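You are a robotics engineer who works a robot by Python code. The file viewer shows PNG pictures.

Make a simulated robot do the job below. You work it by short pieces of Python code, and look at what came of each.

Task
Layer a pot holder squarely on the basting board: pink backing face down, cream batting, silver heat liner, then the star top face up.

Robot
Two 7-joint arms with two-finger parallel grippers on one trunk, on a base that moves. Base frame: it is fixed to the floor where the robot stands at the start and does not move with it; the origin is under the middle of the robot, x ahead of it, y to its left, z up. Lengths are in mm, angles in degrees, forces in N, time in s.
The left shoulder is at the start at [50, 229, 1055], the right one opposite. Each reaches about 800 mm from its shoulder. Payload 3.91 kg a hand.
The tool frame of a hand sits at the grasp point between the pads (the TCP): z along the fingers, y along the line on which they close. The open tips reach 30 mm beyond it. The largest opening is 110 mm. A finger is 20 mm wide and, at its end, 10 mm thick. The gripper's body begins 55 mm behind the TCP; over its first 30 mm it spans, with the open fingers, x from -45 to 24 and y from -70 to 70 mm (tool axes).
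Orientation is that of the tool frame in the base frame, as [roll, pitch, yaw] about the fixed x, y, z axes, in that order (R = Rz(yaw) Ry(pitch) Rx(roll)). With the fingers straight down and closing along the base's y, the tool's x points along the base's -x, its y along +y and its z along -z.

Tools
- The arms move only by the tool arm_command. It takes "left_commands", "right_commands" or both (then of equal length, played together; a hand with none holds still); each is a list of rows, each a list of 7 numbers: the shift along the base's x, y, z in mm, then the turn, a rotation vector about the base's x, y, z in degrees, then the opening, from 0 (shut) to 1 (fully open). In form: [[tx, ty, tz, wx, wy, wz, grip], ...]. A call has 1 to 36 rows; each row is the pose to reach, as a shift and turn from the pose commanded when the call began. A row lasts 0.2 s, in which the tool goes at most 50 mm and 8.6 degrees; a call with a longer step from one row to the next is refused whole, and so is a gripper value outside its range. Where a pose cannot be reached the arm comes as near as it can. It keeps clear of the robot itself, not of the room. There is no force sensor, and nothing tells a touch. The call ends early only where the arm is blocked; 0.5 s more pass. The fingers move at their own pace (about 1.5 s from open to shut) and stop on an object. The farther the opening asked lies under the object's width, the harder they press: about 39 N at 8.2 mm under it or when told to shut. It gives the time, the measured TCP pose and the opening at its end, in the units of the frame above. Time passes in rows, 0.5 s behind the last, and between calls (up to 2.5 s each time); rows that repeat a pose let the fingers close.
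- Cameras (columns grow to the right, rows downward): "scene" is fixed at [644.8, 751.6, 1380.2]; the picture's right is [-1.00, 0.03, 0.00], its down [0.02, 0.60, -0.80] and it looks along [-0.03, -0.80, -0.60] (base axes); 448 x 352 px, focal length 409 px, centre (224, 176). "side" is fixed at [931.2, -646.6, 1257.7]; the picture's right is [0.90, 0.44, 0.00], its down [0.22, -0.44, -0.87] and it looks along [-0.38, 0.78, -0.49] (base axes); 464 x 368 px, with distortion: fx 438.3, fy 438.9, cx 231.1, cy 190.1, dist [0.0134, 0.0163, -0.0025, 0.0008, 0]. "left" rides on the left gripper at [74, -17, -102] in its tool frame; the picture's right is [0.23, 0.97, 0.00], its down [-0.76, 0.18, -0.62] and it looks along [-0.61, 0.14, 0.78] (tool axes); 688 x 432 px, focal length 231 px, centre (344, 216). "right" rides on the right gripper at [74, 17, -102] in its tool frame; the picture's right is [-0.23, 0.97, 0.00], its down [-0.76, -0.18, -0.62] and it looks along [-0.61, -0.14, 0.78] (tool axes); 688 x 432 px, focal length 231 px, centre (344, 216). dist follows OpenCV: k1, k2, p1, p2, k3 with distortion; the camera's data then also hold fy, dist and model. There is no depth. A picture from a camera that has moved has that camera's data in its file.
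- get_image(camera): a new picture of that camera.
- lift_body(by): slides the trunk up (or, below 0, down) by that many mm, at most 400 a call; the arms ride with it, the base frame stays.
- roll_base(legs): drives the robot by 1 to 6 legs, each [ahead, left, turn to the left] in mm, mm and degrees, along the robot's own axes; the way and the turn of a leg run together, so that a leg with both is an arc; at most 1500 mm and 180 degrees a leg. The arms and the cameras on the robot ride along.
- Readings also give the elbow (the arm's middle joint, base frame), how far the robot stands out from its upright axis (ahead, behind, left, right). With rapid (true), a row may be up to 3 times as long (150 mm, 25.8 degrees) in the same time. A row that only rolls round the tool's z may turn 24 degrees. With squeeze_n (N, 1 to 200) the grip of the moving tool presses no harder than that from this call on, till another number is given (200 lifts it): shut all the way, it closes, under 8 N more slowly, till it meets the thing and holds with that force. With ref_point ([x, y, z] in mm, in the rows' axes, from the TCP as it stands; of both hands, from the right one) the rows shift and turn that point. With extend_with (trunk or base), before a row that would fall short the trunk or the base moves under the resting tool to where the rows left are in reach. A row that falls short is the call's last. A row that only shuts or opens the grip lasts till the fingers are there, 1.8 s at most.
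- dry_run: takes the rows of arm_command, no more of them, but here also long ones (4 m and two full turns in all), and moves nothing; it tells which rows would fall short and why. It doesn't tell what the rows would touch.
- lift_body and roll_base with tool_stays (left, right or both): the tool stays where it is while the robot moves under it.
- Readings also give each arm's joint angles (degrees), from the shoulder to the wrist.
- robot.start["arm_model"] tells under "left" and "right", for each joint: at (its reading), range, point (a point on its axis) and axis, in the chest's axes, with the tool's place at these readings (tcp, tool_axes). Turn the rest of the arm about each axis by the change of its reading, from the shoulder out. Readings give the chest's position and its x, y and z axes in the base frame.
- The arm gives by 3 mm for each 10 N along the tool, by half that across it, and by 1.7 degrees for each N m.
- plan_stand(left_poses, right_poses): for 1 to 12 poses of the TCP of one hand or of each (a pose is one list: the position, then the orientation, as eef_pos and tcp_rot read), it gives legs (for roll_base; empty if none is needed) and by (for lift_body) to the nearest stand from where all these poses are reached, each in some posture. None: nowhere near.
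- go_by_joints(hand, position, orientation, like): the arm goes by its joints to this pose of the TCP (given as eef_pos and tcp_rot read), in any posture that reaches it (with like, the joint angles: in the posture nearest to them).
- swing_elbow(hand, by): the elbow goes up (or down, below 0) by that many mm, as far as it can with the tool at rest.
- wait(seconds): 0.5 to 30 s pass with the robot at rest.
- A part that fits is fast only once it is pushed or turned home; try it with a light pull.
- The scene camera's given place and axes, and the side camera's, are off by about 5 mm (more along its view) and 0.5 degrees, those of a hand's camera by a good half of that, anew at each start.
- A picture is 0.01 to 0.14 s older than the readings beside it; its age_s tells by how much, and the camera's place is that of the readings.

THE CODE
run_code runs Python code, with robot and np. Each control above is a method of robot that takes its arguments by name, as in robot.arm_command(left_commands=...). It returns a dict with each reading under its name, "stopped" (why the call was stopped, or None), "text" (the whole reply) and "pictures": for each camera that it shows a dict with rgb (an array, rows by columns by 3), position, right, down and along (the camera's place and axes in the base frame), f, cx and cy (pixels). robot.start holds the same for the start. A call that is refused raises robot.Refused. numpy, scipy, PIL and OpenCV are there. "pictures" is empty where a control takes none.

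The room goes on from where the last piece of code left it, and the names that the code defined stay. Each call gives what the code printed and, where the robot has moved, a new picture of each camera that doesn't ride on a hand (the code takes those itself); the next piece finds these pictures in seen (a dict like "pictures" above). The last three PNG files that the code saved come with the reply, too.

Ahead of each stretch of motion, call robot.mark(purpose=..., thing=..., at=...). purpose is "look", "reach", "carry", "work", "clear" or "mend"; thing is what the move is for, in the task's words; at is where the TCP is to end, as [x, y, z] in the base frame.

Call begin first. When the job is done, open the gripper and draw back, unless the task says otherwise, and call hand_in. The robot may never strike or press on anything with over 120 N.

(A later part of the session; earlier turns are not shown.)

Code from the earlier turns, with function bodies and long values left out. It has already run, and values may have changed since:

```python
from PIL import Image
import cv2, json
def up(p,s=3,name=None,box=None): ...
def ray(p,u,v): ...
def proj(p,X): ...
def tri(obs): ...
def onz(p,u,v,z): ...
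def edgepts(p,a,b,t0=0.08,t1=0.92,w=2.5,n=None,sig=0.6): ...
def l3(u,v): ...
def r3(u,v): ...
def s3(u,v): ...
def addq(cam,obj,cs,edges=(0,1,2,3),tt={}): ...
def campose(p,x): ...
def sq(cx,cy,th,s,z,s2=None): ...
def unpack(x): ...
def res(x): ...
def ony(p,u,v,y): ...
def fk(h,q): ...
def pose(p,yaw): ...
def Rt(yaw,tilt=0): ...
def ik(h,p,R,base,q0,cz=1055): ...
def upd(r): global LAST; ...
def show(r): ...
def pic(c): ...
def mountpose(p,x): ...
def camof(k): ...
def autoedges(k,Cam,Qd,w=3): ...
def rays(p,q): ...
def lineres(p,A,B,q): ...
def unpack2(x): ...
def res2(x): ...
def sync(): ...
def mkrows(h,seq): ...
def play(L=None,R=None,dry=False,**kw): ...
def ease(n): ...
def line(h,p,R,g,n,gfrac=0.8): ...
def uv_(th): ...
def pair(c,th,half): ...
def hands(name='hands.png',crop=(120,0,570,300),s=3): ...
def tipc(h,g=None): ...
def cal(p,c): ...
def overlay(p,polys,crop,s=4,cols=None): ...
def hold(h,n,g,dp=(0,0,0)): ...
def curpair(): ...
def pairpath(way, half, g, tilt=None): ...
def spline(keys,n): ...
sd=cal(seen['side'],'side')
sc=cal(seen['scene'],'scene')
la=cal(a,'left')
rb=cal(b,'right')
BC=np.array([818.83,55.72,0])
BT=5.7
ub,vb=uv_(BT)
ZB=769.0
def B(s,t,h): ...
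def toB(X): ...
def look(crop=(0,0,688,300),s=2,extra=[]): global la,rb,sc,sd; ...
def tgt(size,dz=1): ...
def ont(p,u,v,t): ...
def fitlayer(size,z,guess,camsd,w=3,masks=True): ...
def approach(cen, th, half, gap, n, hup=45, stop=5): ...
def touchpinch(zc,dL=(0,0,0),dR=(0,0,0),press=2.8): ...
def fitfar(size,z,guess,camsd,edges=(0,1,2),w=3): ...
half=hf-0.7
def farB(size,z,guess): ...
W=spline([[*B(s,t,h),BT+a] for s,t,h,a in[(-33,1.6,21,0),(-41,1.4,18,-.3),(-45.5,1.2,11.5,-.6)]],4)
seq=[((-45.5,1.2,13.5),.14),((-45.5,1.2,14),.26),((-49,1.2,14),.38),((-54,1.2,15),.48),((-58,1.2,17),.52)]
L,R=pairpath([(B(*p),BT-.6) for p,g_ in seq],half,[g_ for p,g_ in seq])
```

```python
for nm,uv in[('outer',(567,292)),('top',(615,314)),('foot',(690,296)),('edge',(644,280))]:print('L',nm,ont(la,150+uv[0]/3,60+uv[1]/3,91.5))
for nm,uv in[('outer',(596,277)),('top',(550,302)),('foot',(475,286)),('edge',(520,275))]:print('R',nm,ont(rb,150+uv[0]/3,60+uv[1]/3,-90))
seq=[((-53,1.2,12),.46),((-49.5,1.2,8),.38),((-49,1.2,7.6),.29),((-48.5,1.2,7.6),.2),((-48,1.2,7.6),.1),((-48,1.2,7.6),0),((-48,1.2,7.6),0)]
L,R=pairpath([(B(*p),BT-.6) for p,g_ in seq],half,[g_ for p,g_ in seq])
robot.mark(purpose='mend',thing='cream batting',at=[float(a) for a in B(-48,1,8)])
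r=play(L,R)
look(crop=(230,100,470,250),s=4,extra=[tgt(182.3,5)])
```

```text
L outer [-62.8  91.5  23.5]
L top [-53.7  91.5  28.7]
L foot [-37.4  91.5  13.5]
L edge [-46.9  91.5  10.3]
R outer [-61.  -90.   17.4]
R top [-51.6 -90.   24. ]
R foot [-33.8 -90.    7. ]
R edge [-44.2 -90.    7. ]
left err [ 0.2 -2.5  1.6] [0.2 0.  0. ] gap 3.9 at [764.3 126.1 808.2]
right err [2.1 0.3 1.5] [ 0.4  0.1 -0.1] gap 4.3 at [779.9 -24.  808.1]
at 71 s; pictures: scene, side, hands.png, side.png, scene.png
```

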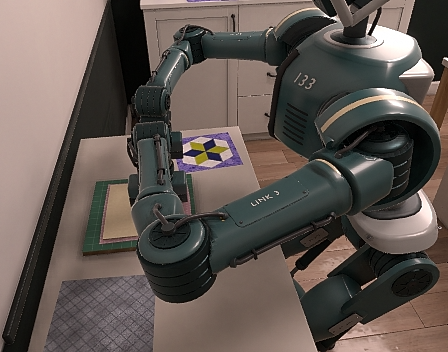

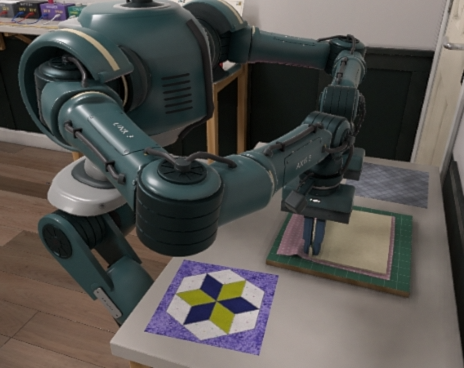

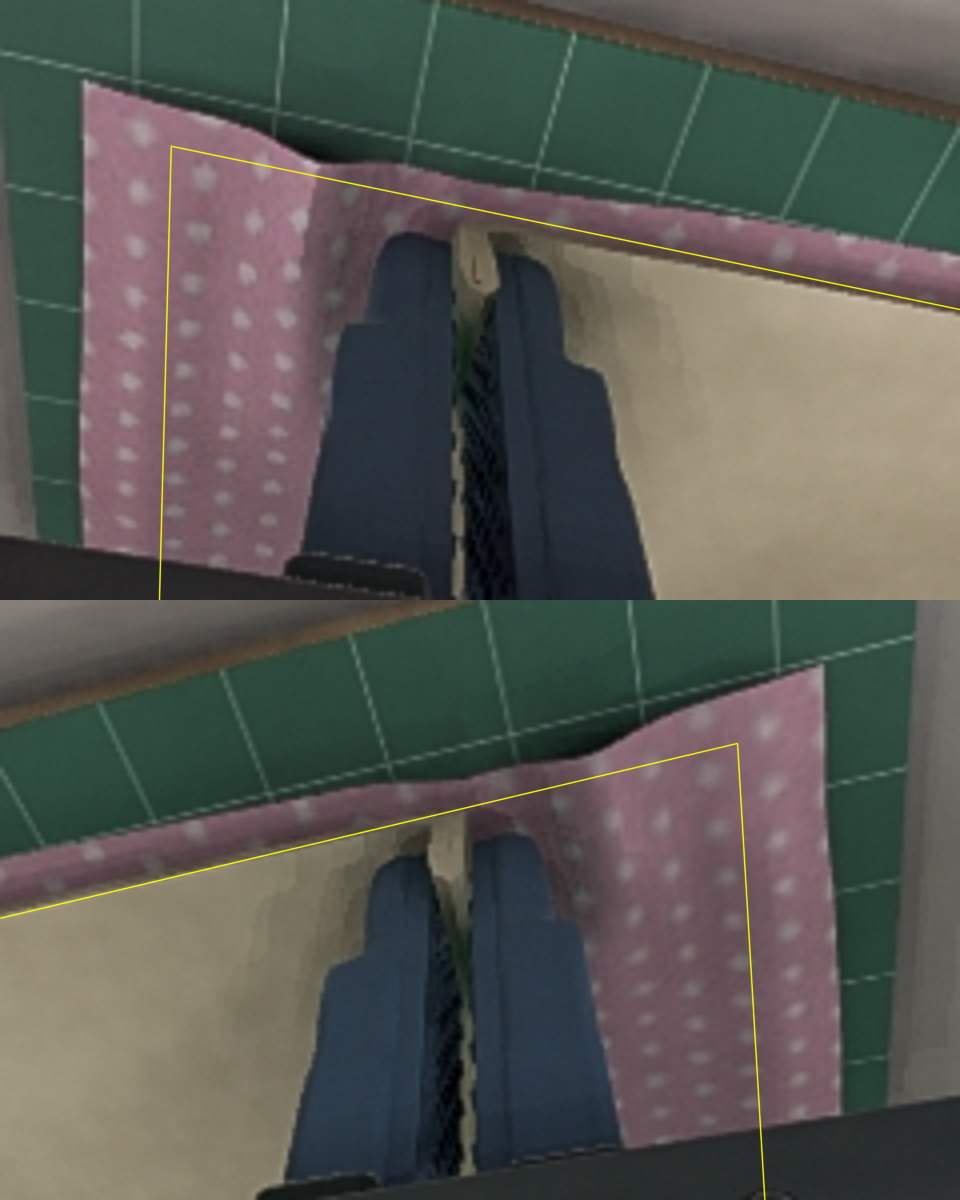

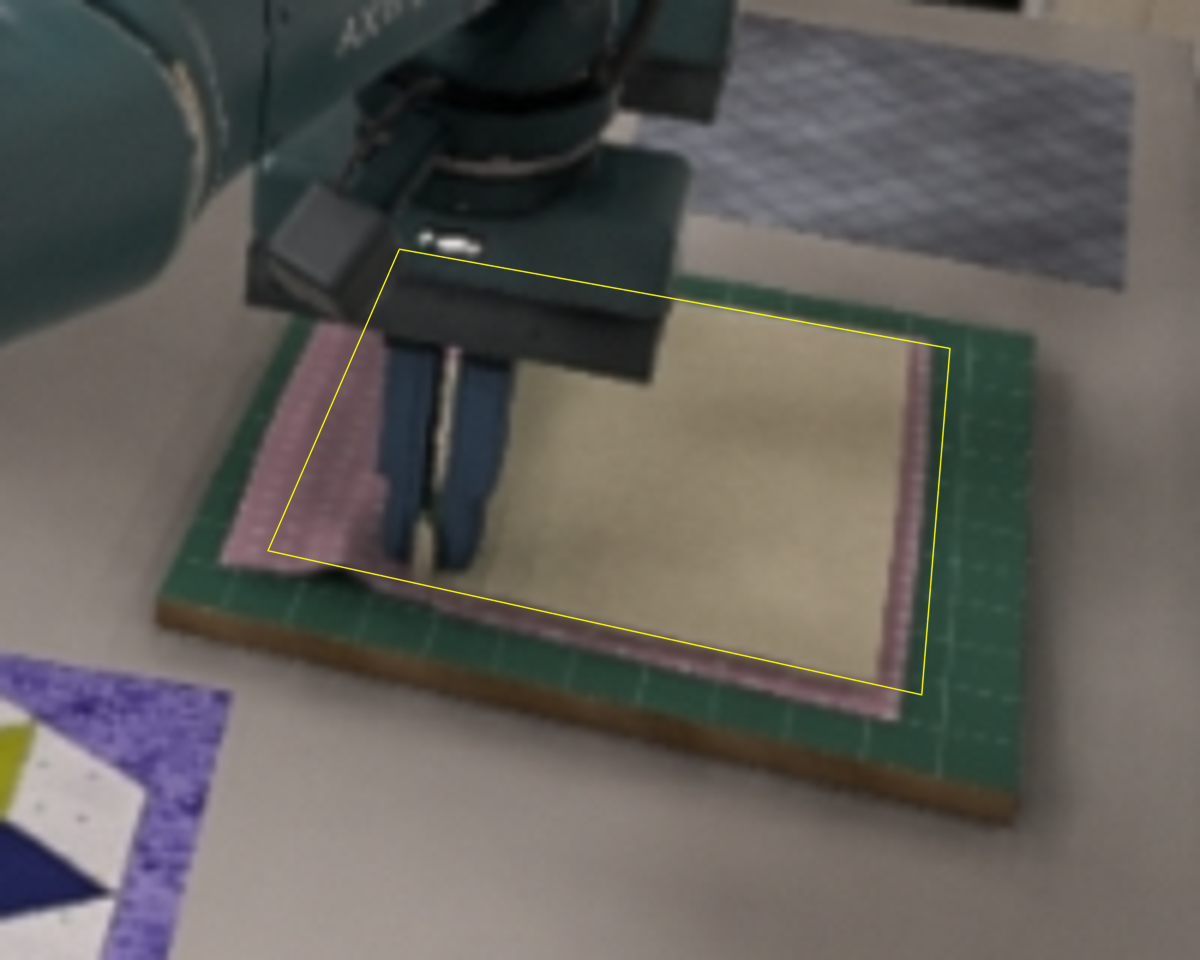

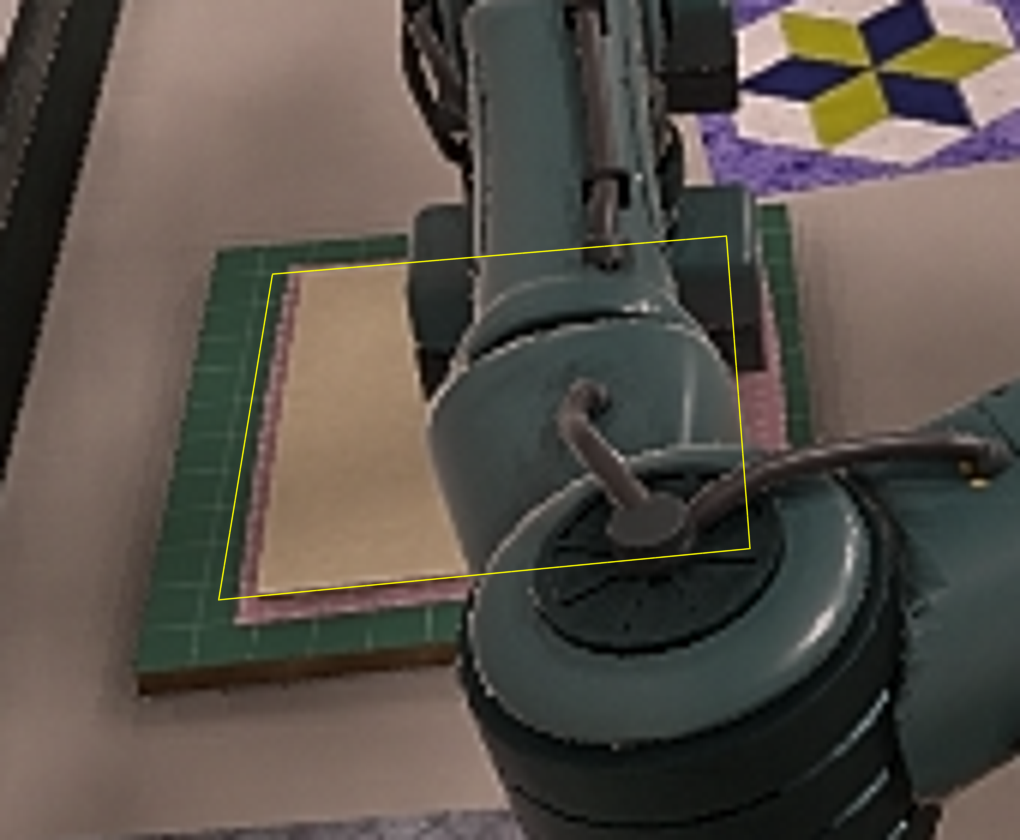

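```python
print(farB(182.3,ZB+5.2,(-13,0,0)))
W=spline([[*B(-48,1.2,7.6),BT-.6],[*B(-34.6,1.6,7.2),BT-.6]],5)
L,R=pairpath([(w[:3],w[3]) for w in W],half,0)
r=play(L,R)
look(extra=[tgt(182.3,5),tgt(199.1)])
```

```text
[-9.98 -0.45 -0.17]
left err [ 0.4 -1.1  1.1] [0.2 0.  0. ] gap 3.9 at [777.8 129.2 807.3]
right err [ 1.3  1.2 -0.5] [ 0.4  0.1 -0.1] gap 4.3 at [792.4 -21.4 805.7]
at 73 s; pictures: scene, side, hands.png, side.png, scene.png
```

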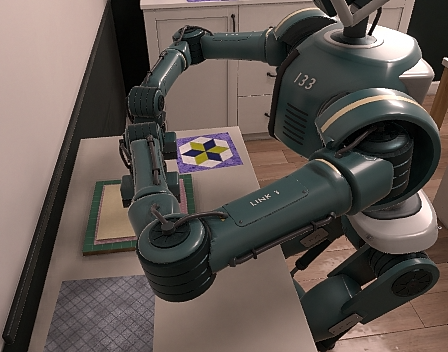

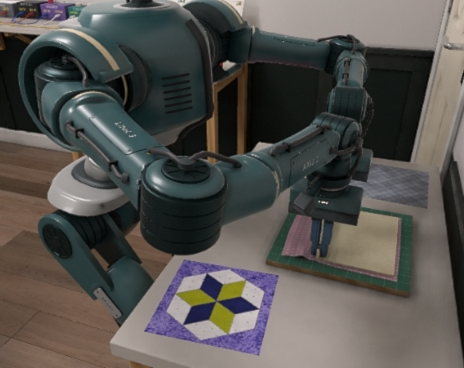

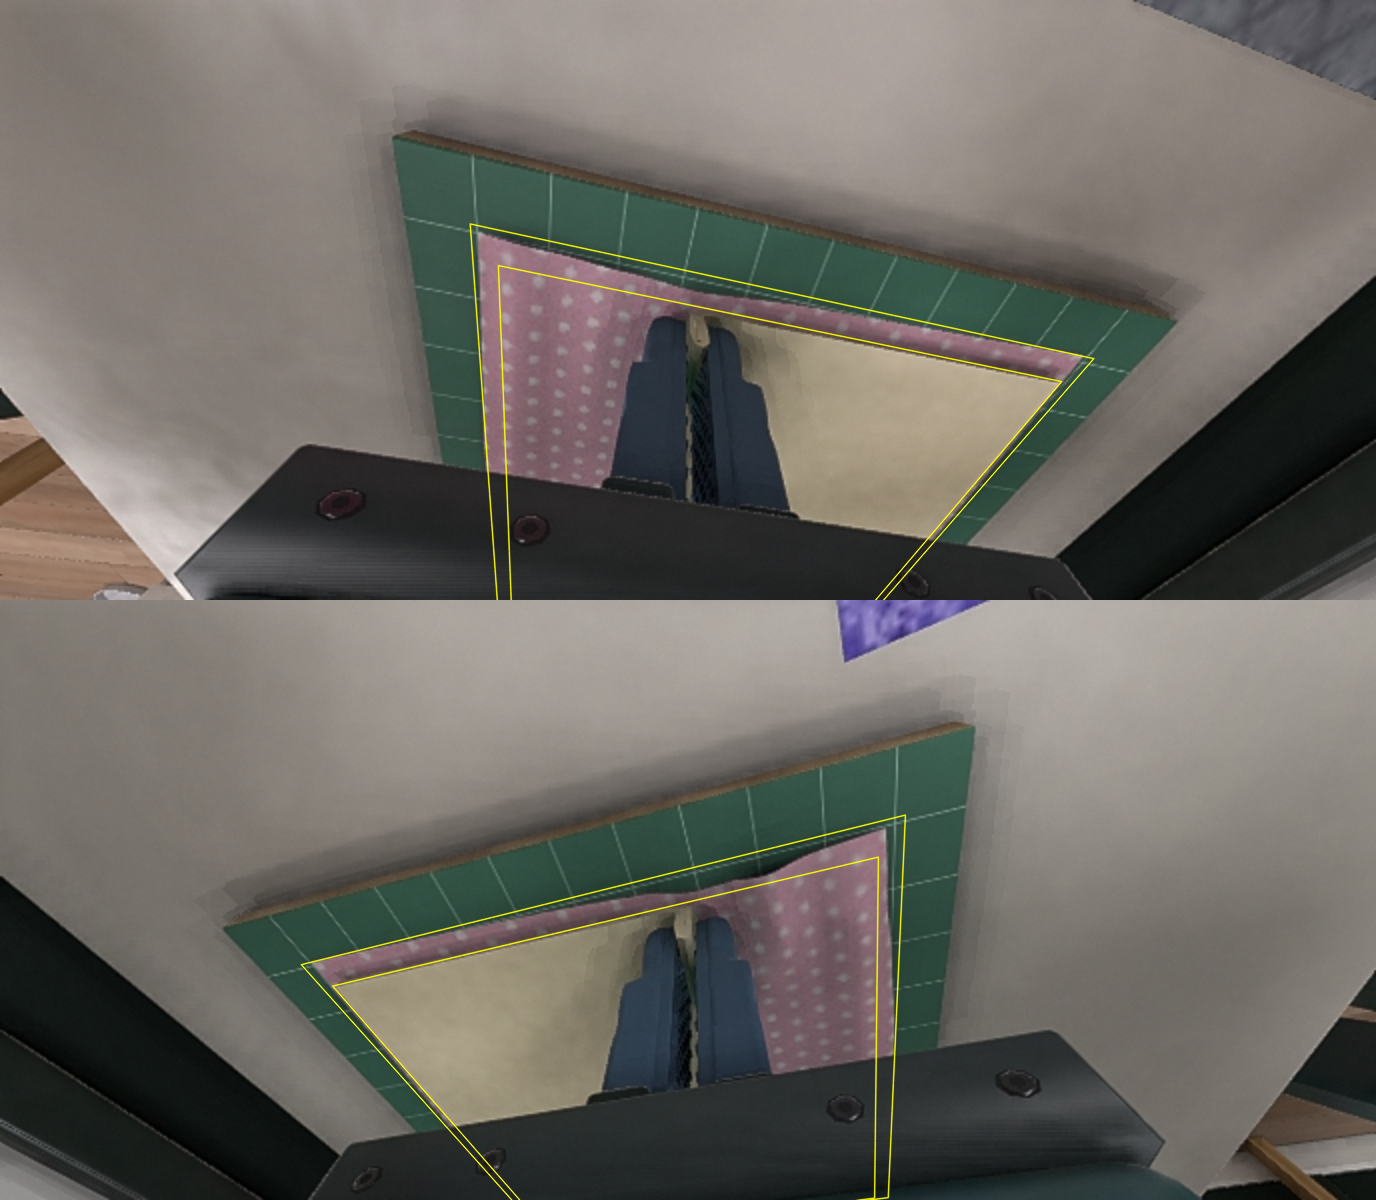

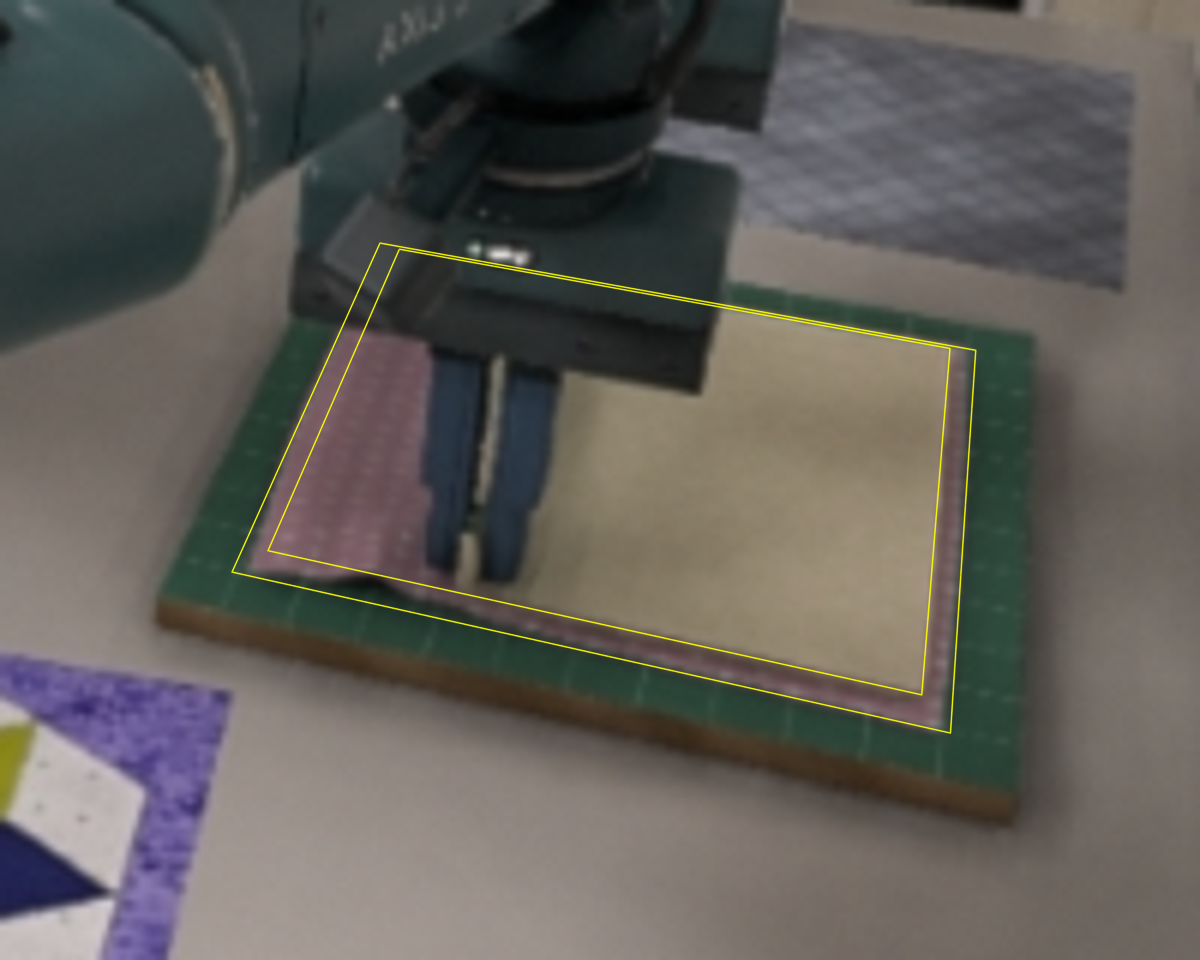

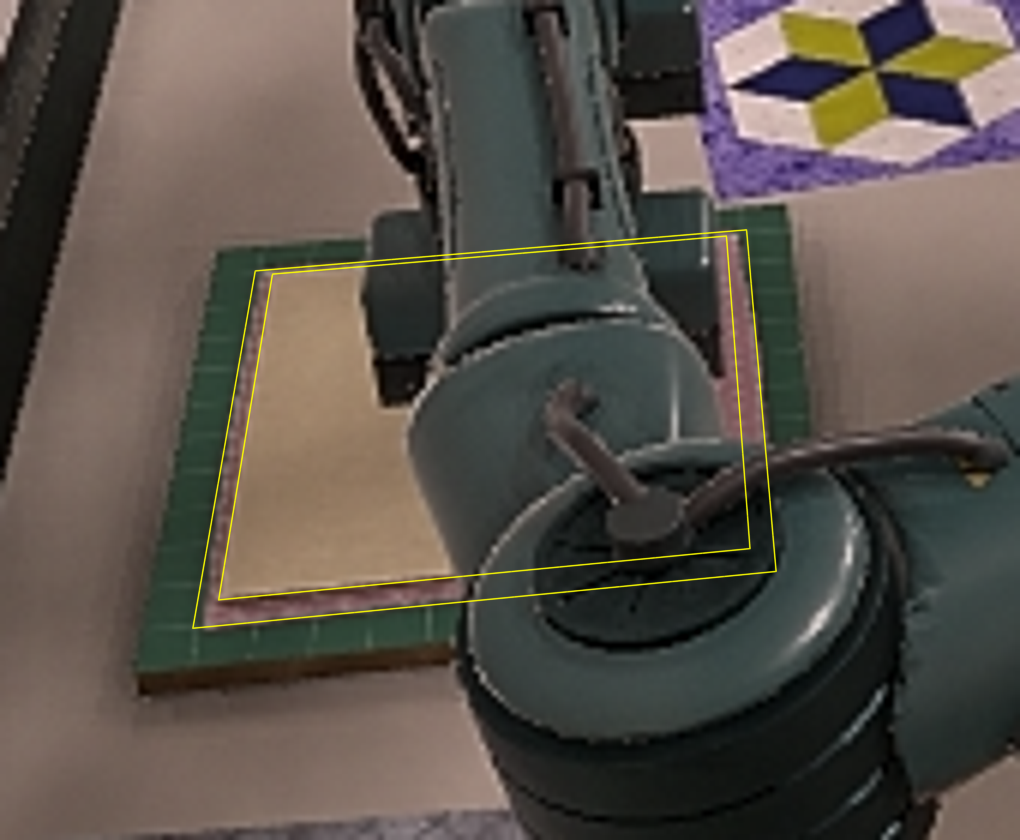

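```python
Image.fromarray(np.vstack([overlay(la,[],(290,125,410,195),9),overlay(rb,[],(300,115,420,185),9)])).save('o.png')
Image.fromarray(overlay(sd,[],(272,225,352,275),14)).save('a.png')
```

```text
at 73 s; pictures: o.png, a.png
```

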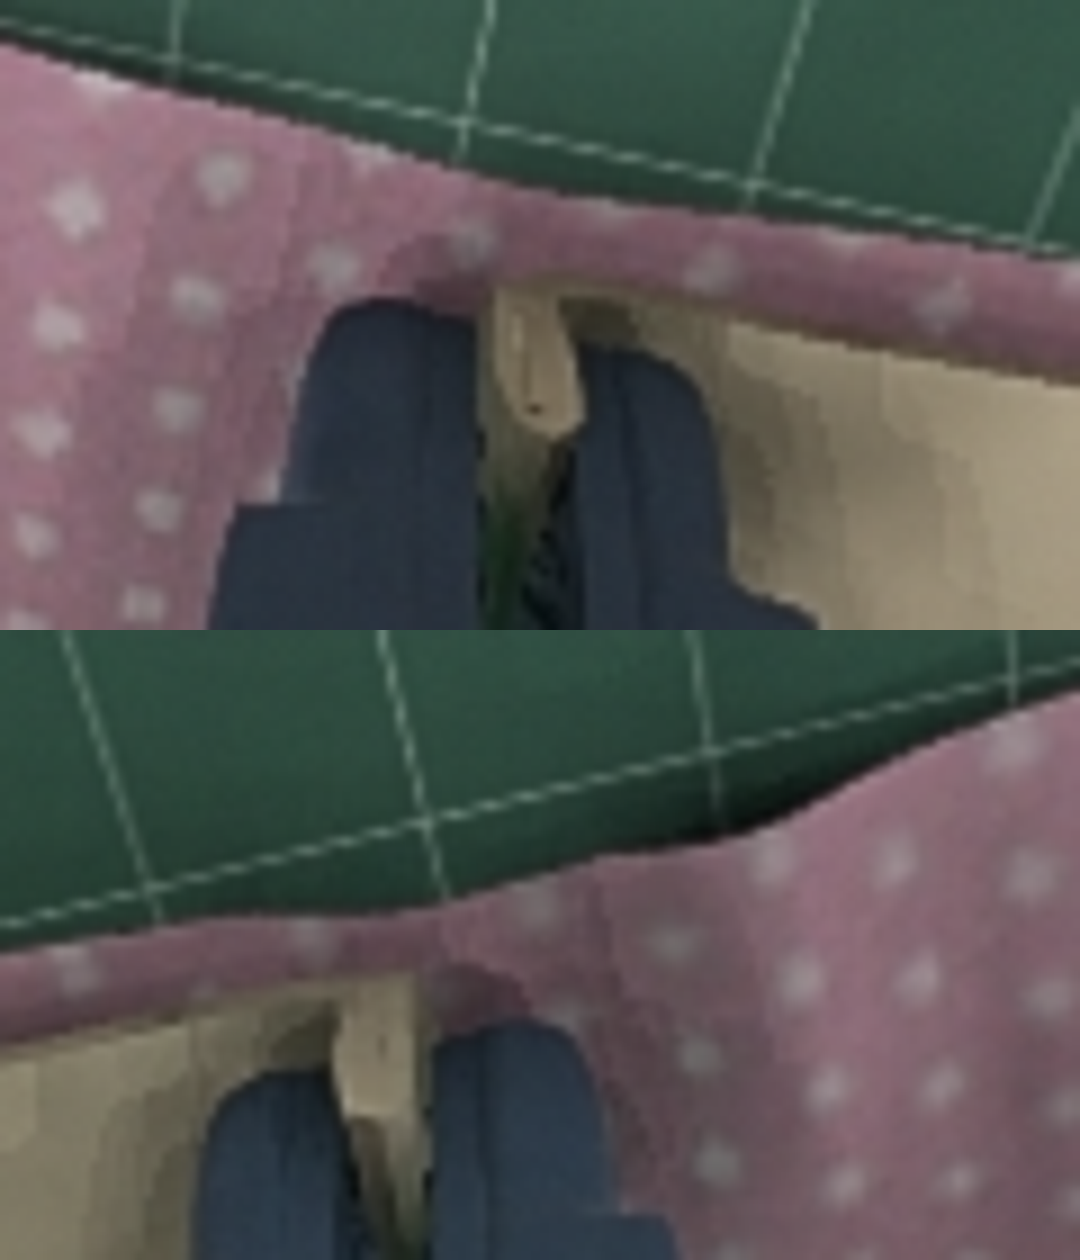

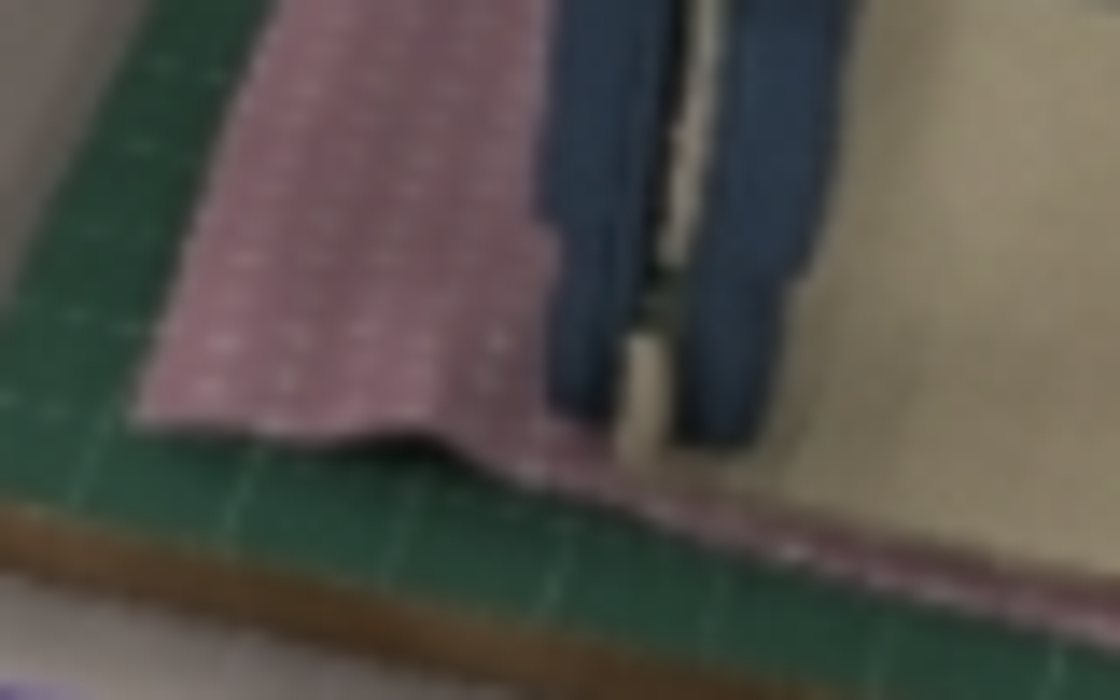

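```python
def tiltpath(seq,th,half,t=1.5,sgn=1):
    # seq rows: (s,h of the inner finger's inner tip edge, tilt, gap commanded, gap real); sgn=+1: the sheet lies toward +s
    way=[];tl=[];gs=[];u,v=uv_(th)
    for s,h,a,gc,gr in seq:
        ar=np.radians(a);z=-sgn*np.sin(ar)*u-np.cos(ar)*np.array([0,0,1.]);y=sgn*np.cos(ar)*u-np.sin(ar)*np.array([0,0,1.])
        tip=B(s,t,h)-[0,0,30]-y*gr/2
        way.append((tip-30*z,th));tl.append(sgn*a);gs.append(gc/110)
    return pairpath(way,half,gs,tl)
seq=[(-32.6,11,0,0,4),(-32,14,5,0,4),(-31,16,12,0,4),(-30,17,19,0,4),(-28.5,17.5,26,0,4),(-27.5,18,30,0,4)]
L,R=tiltpath(seq,BT-.6,half+.5)
t=play(L,R,dry=True);print(t)
if t.startswith('every'):
    r=play(L,R);show(r)
    look(extra=[tgt(182.3,5),tgt(199.1)])
```

```text
every row is in reach
left err [-0.2 -2.7  1.9] [ 0.1 -0.1 -0.1] gap 3.9 at [797.5 129.9 815.9]
right err [ 0.6 -0.5  0.9] [-0.1 -0.3 -0.1] gap 4.2 at [812.  -21.8 814.9]
stopped None t 75.6 base [377.5, 51.0, 1.2] chest [377.2, 53.7, 1054.9]
left [797.5, 129.9, 815.9] [-150.1, -0.1, 95.0] 3.9 [78.9, 20.2, -86.9, 78.5, 106.5, -101.1, -26.2] [707.5, 382.0, 996.3]
right [812.0, -21.8, 814.9] [150.3, -0.1, -85.0] 4.2 [80.2, 20.0, -88.7, 75.9, 105.4, -103.9, -35.4] [727.9, -254.4, 1004.9]
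at 76 s; pictures: scene, side, hands.png, side.png, scene.png
```

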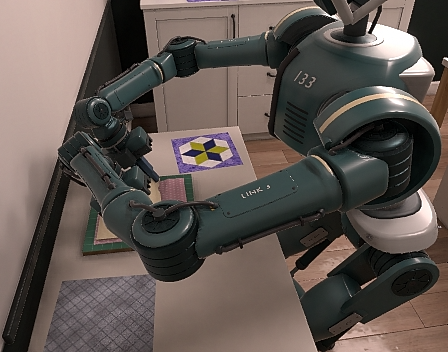

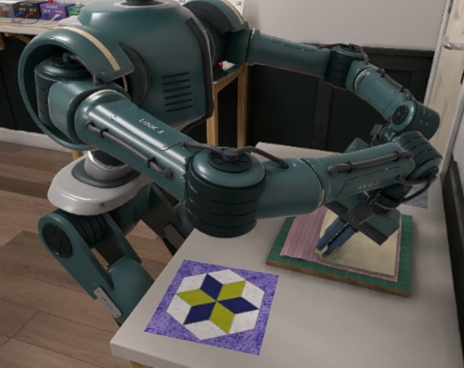

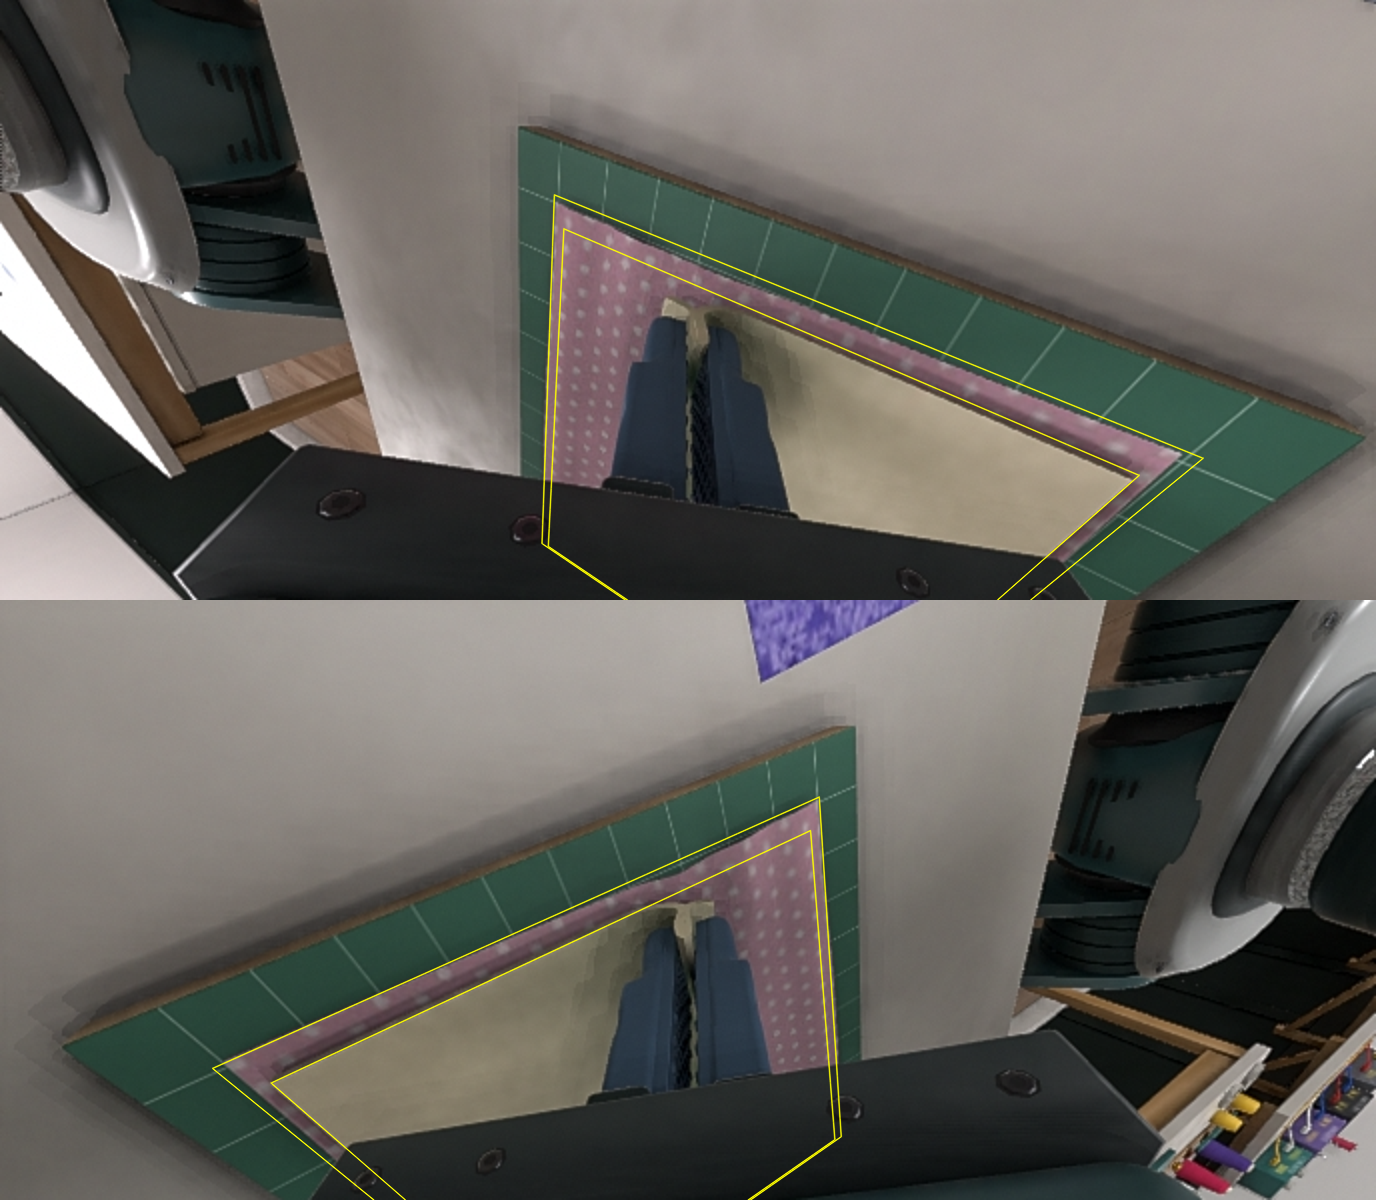

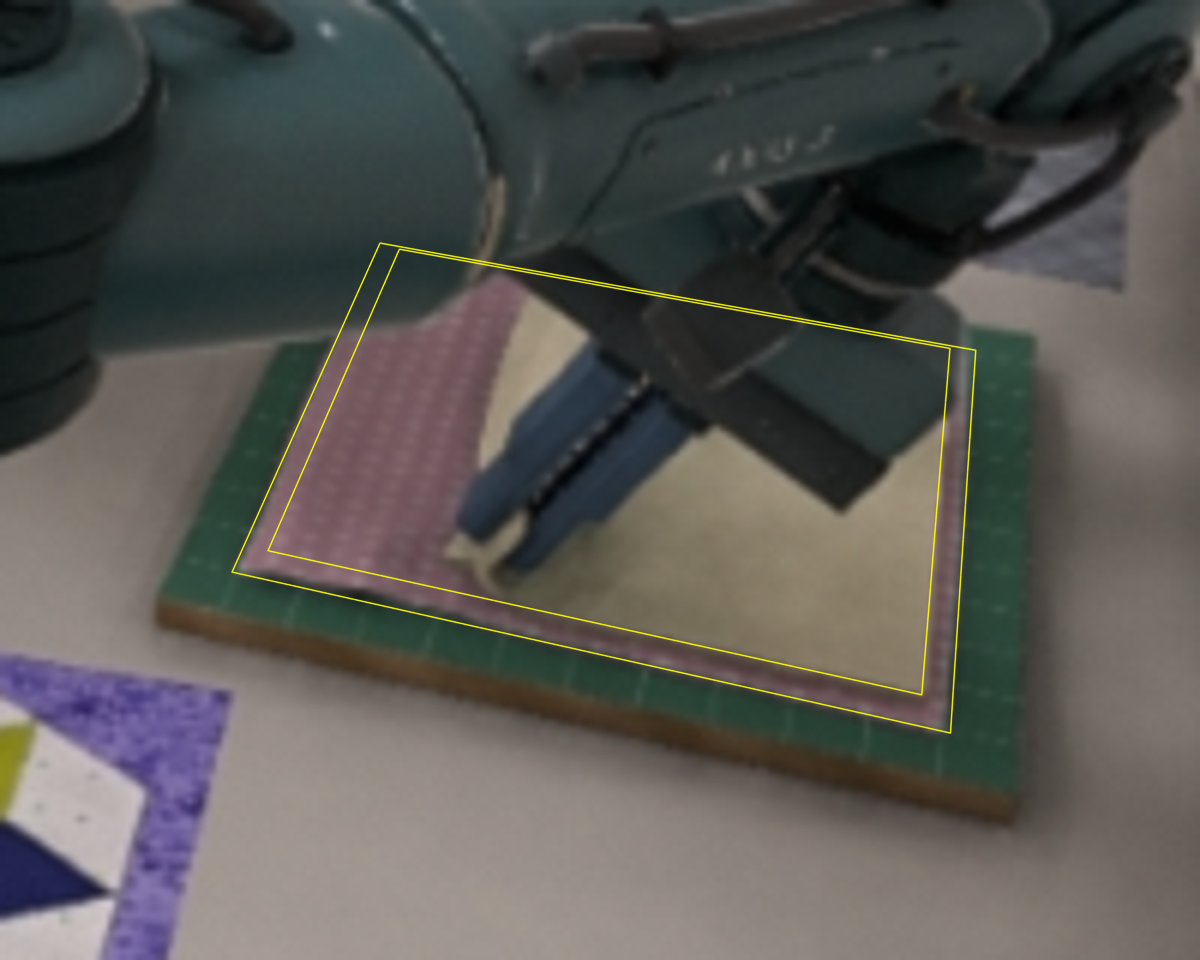

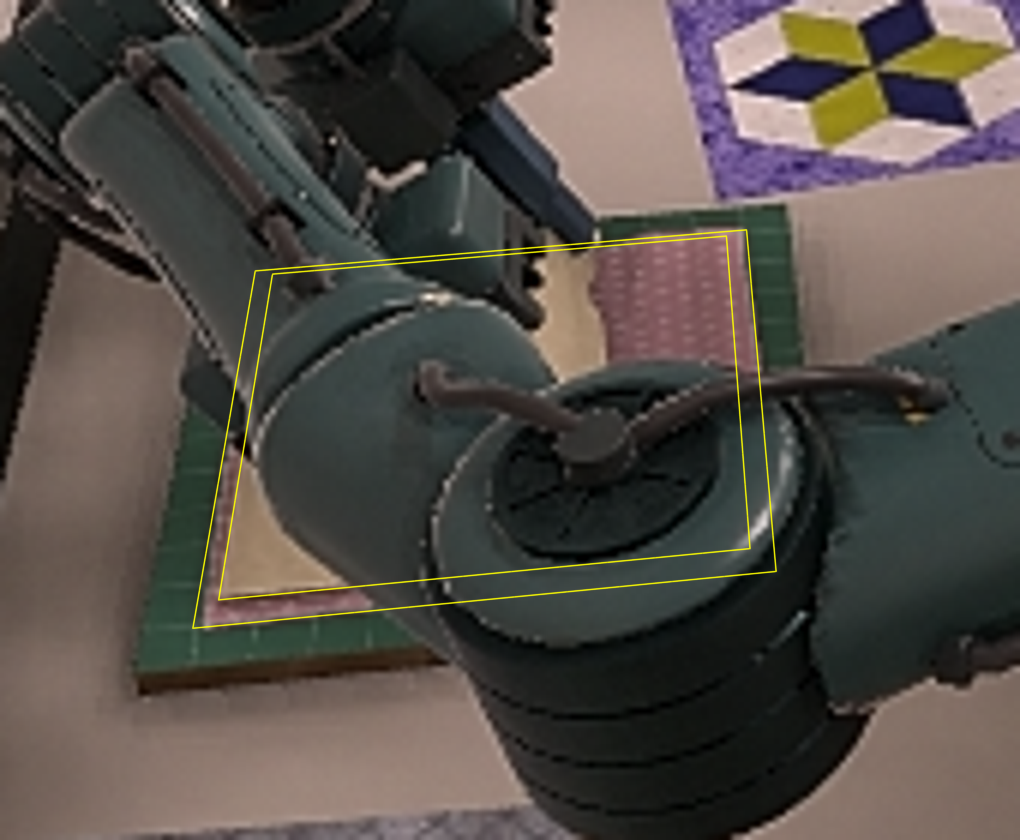

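```python
seq=[(-27.5,18,30,14,4),(-27.5,18,30,26,14),(-27.5,18,30,38,27),(-27.5,18.5,30,50,41),(-27.5,20,30,52,52)]
L,R=tiltpath(seq,BT-.6,half+.5)
r=play(L,R)
look(extra=[tgt(182.3,5),tgt(199.1)])
```

```text
left err [-0.8 -2.4 -0.7] [ 0.1 -0.2 -0.1] gap 51.6 at [776.2 128.4 827.3]
right err [0.8 0.7 0.3] [-0.1  0.2 -0. ] gap 52.4 at [791.5 -22.5 828.3]
at 80 s; pictures: scene, side, hands.png, side.png, scene.png
```

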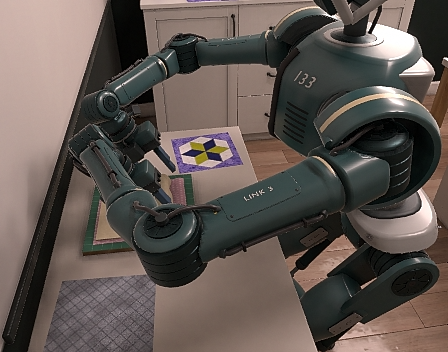

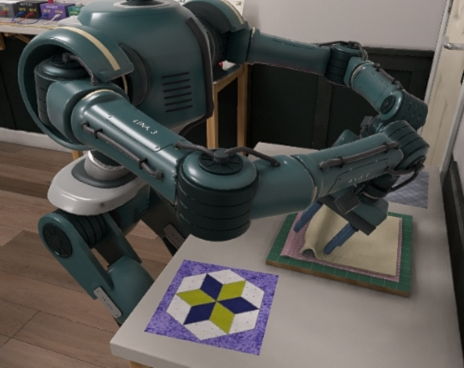

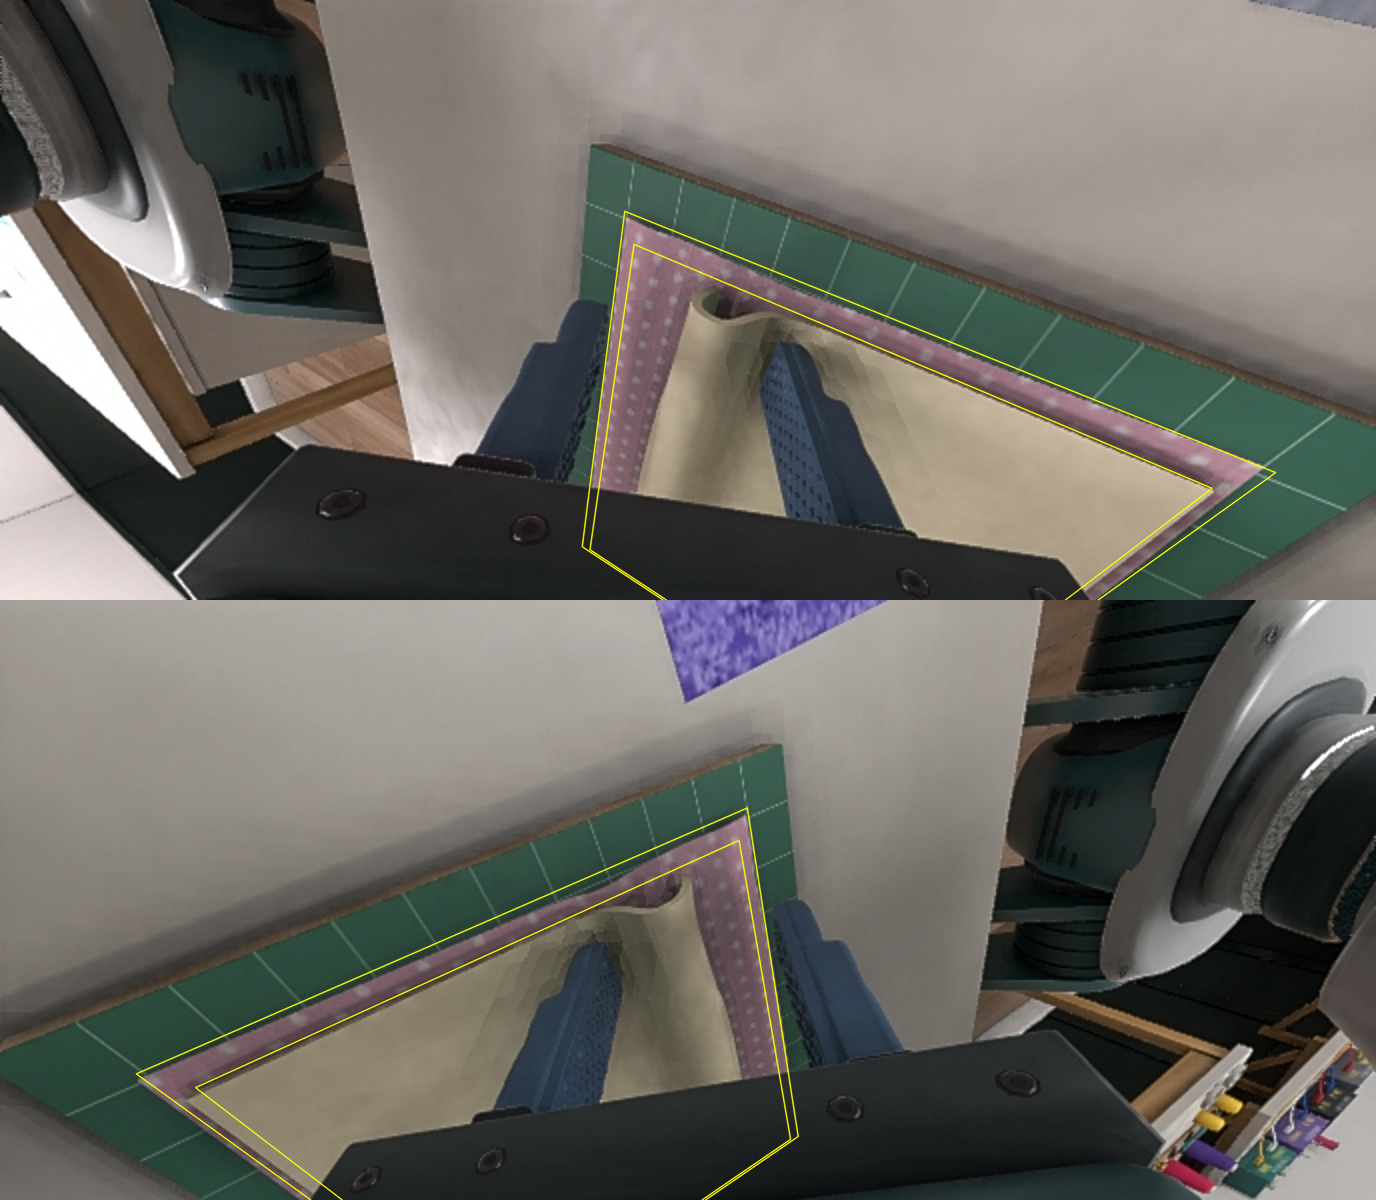

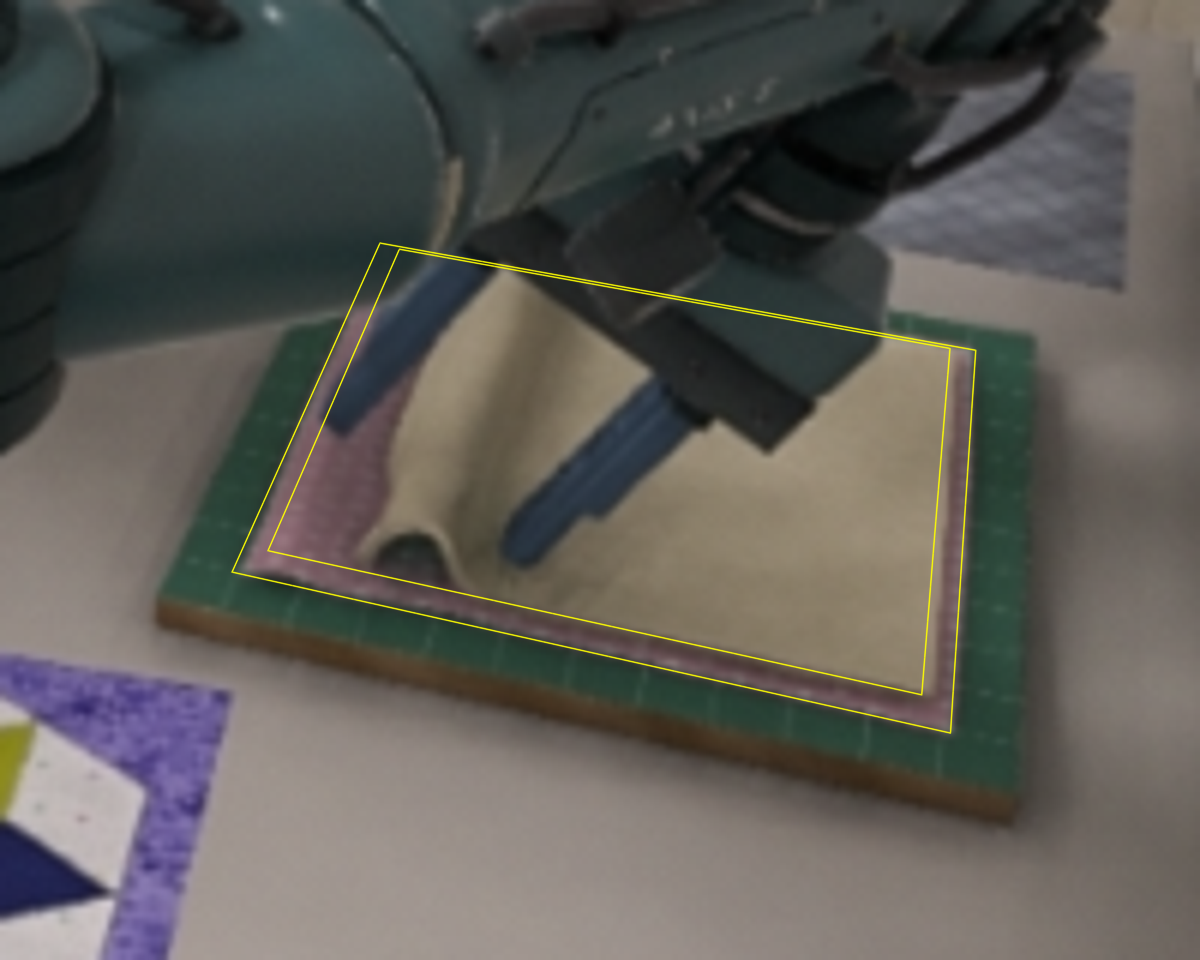

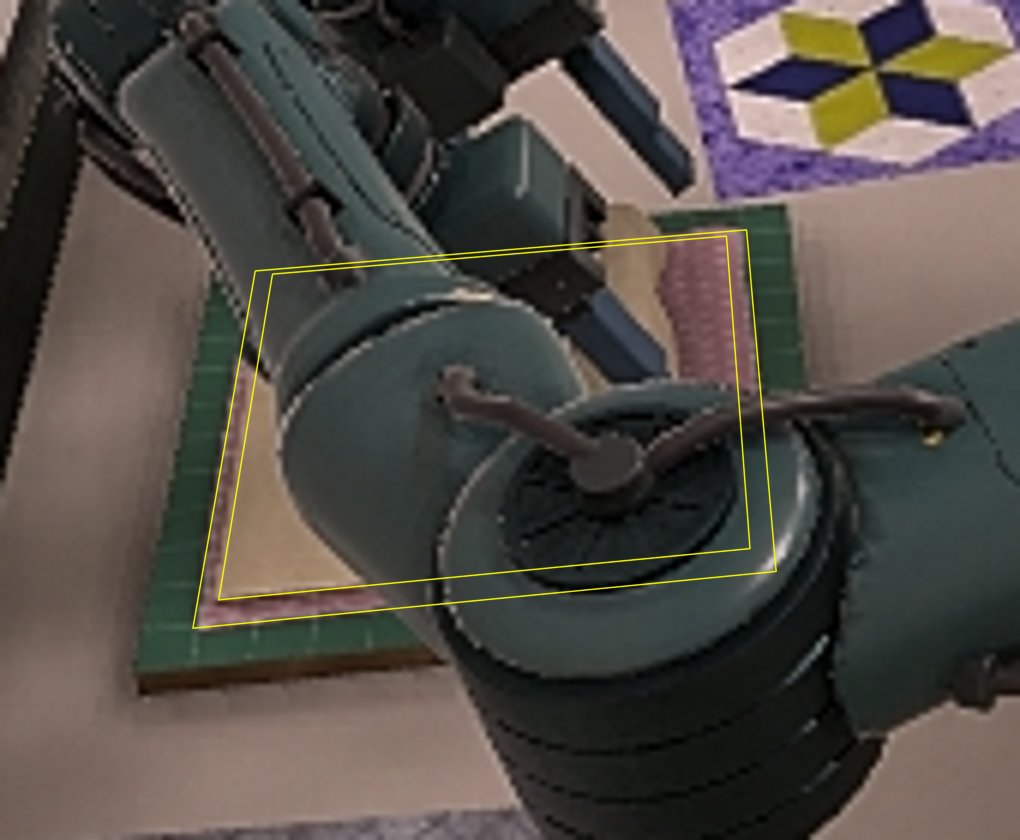

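```python
def prof(p,t,s0=-110,s1=10,h0=-5,h1=45,k=9):
    S_,H_=np.meshgrid(np.arange(s0,s1,1/k),np.arange(h1,h0,-1/k))
    X=BC+ub*S_[...,None]+vb*t+np.array([0,0,1.])*(ZB+H_[...,None])
    w=proj(p,X.reshape(-1,3)).reshape(*S_.shape,2).astype(np.float32)-.5
    im=cv2.remap(p['rgb'],w[...,0].copy(),w[...,1].copy(),cv2.INTER_CUBIC)
    for s in range(s0,s1,10):
        cv2.line(im,((s-s0)*k,0),((s-s0)*k,12),(255,255,0),1);cv2.putText(im,str(s),((s-s0)*k+2,24),0,.4,(255,255,0))
    for h in range(0,h1,10):
        cv2.line(im,(0,(h1-h)*k),(12,(h1-h)*k),(255,255,0),1);cv2.putText(im,str(h),(14,(h1-h)*k+4),0,.4,(255,255,0))
    return im
Image.fromarray(np.vstack([prof(la,90.5),prof(rb,-89),prof(sd,-89)])).save('o.png')
Image.fromarray(np.vstack([overlay(la,[],(300,115,420,255),6),overlay(rb,[],(275,115,395,255),6)])).save('a.png')
```

```text
at 80 s; pictures: o.png, a.png
```

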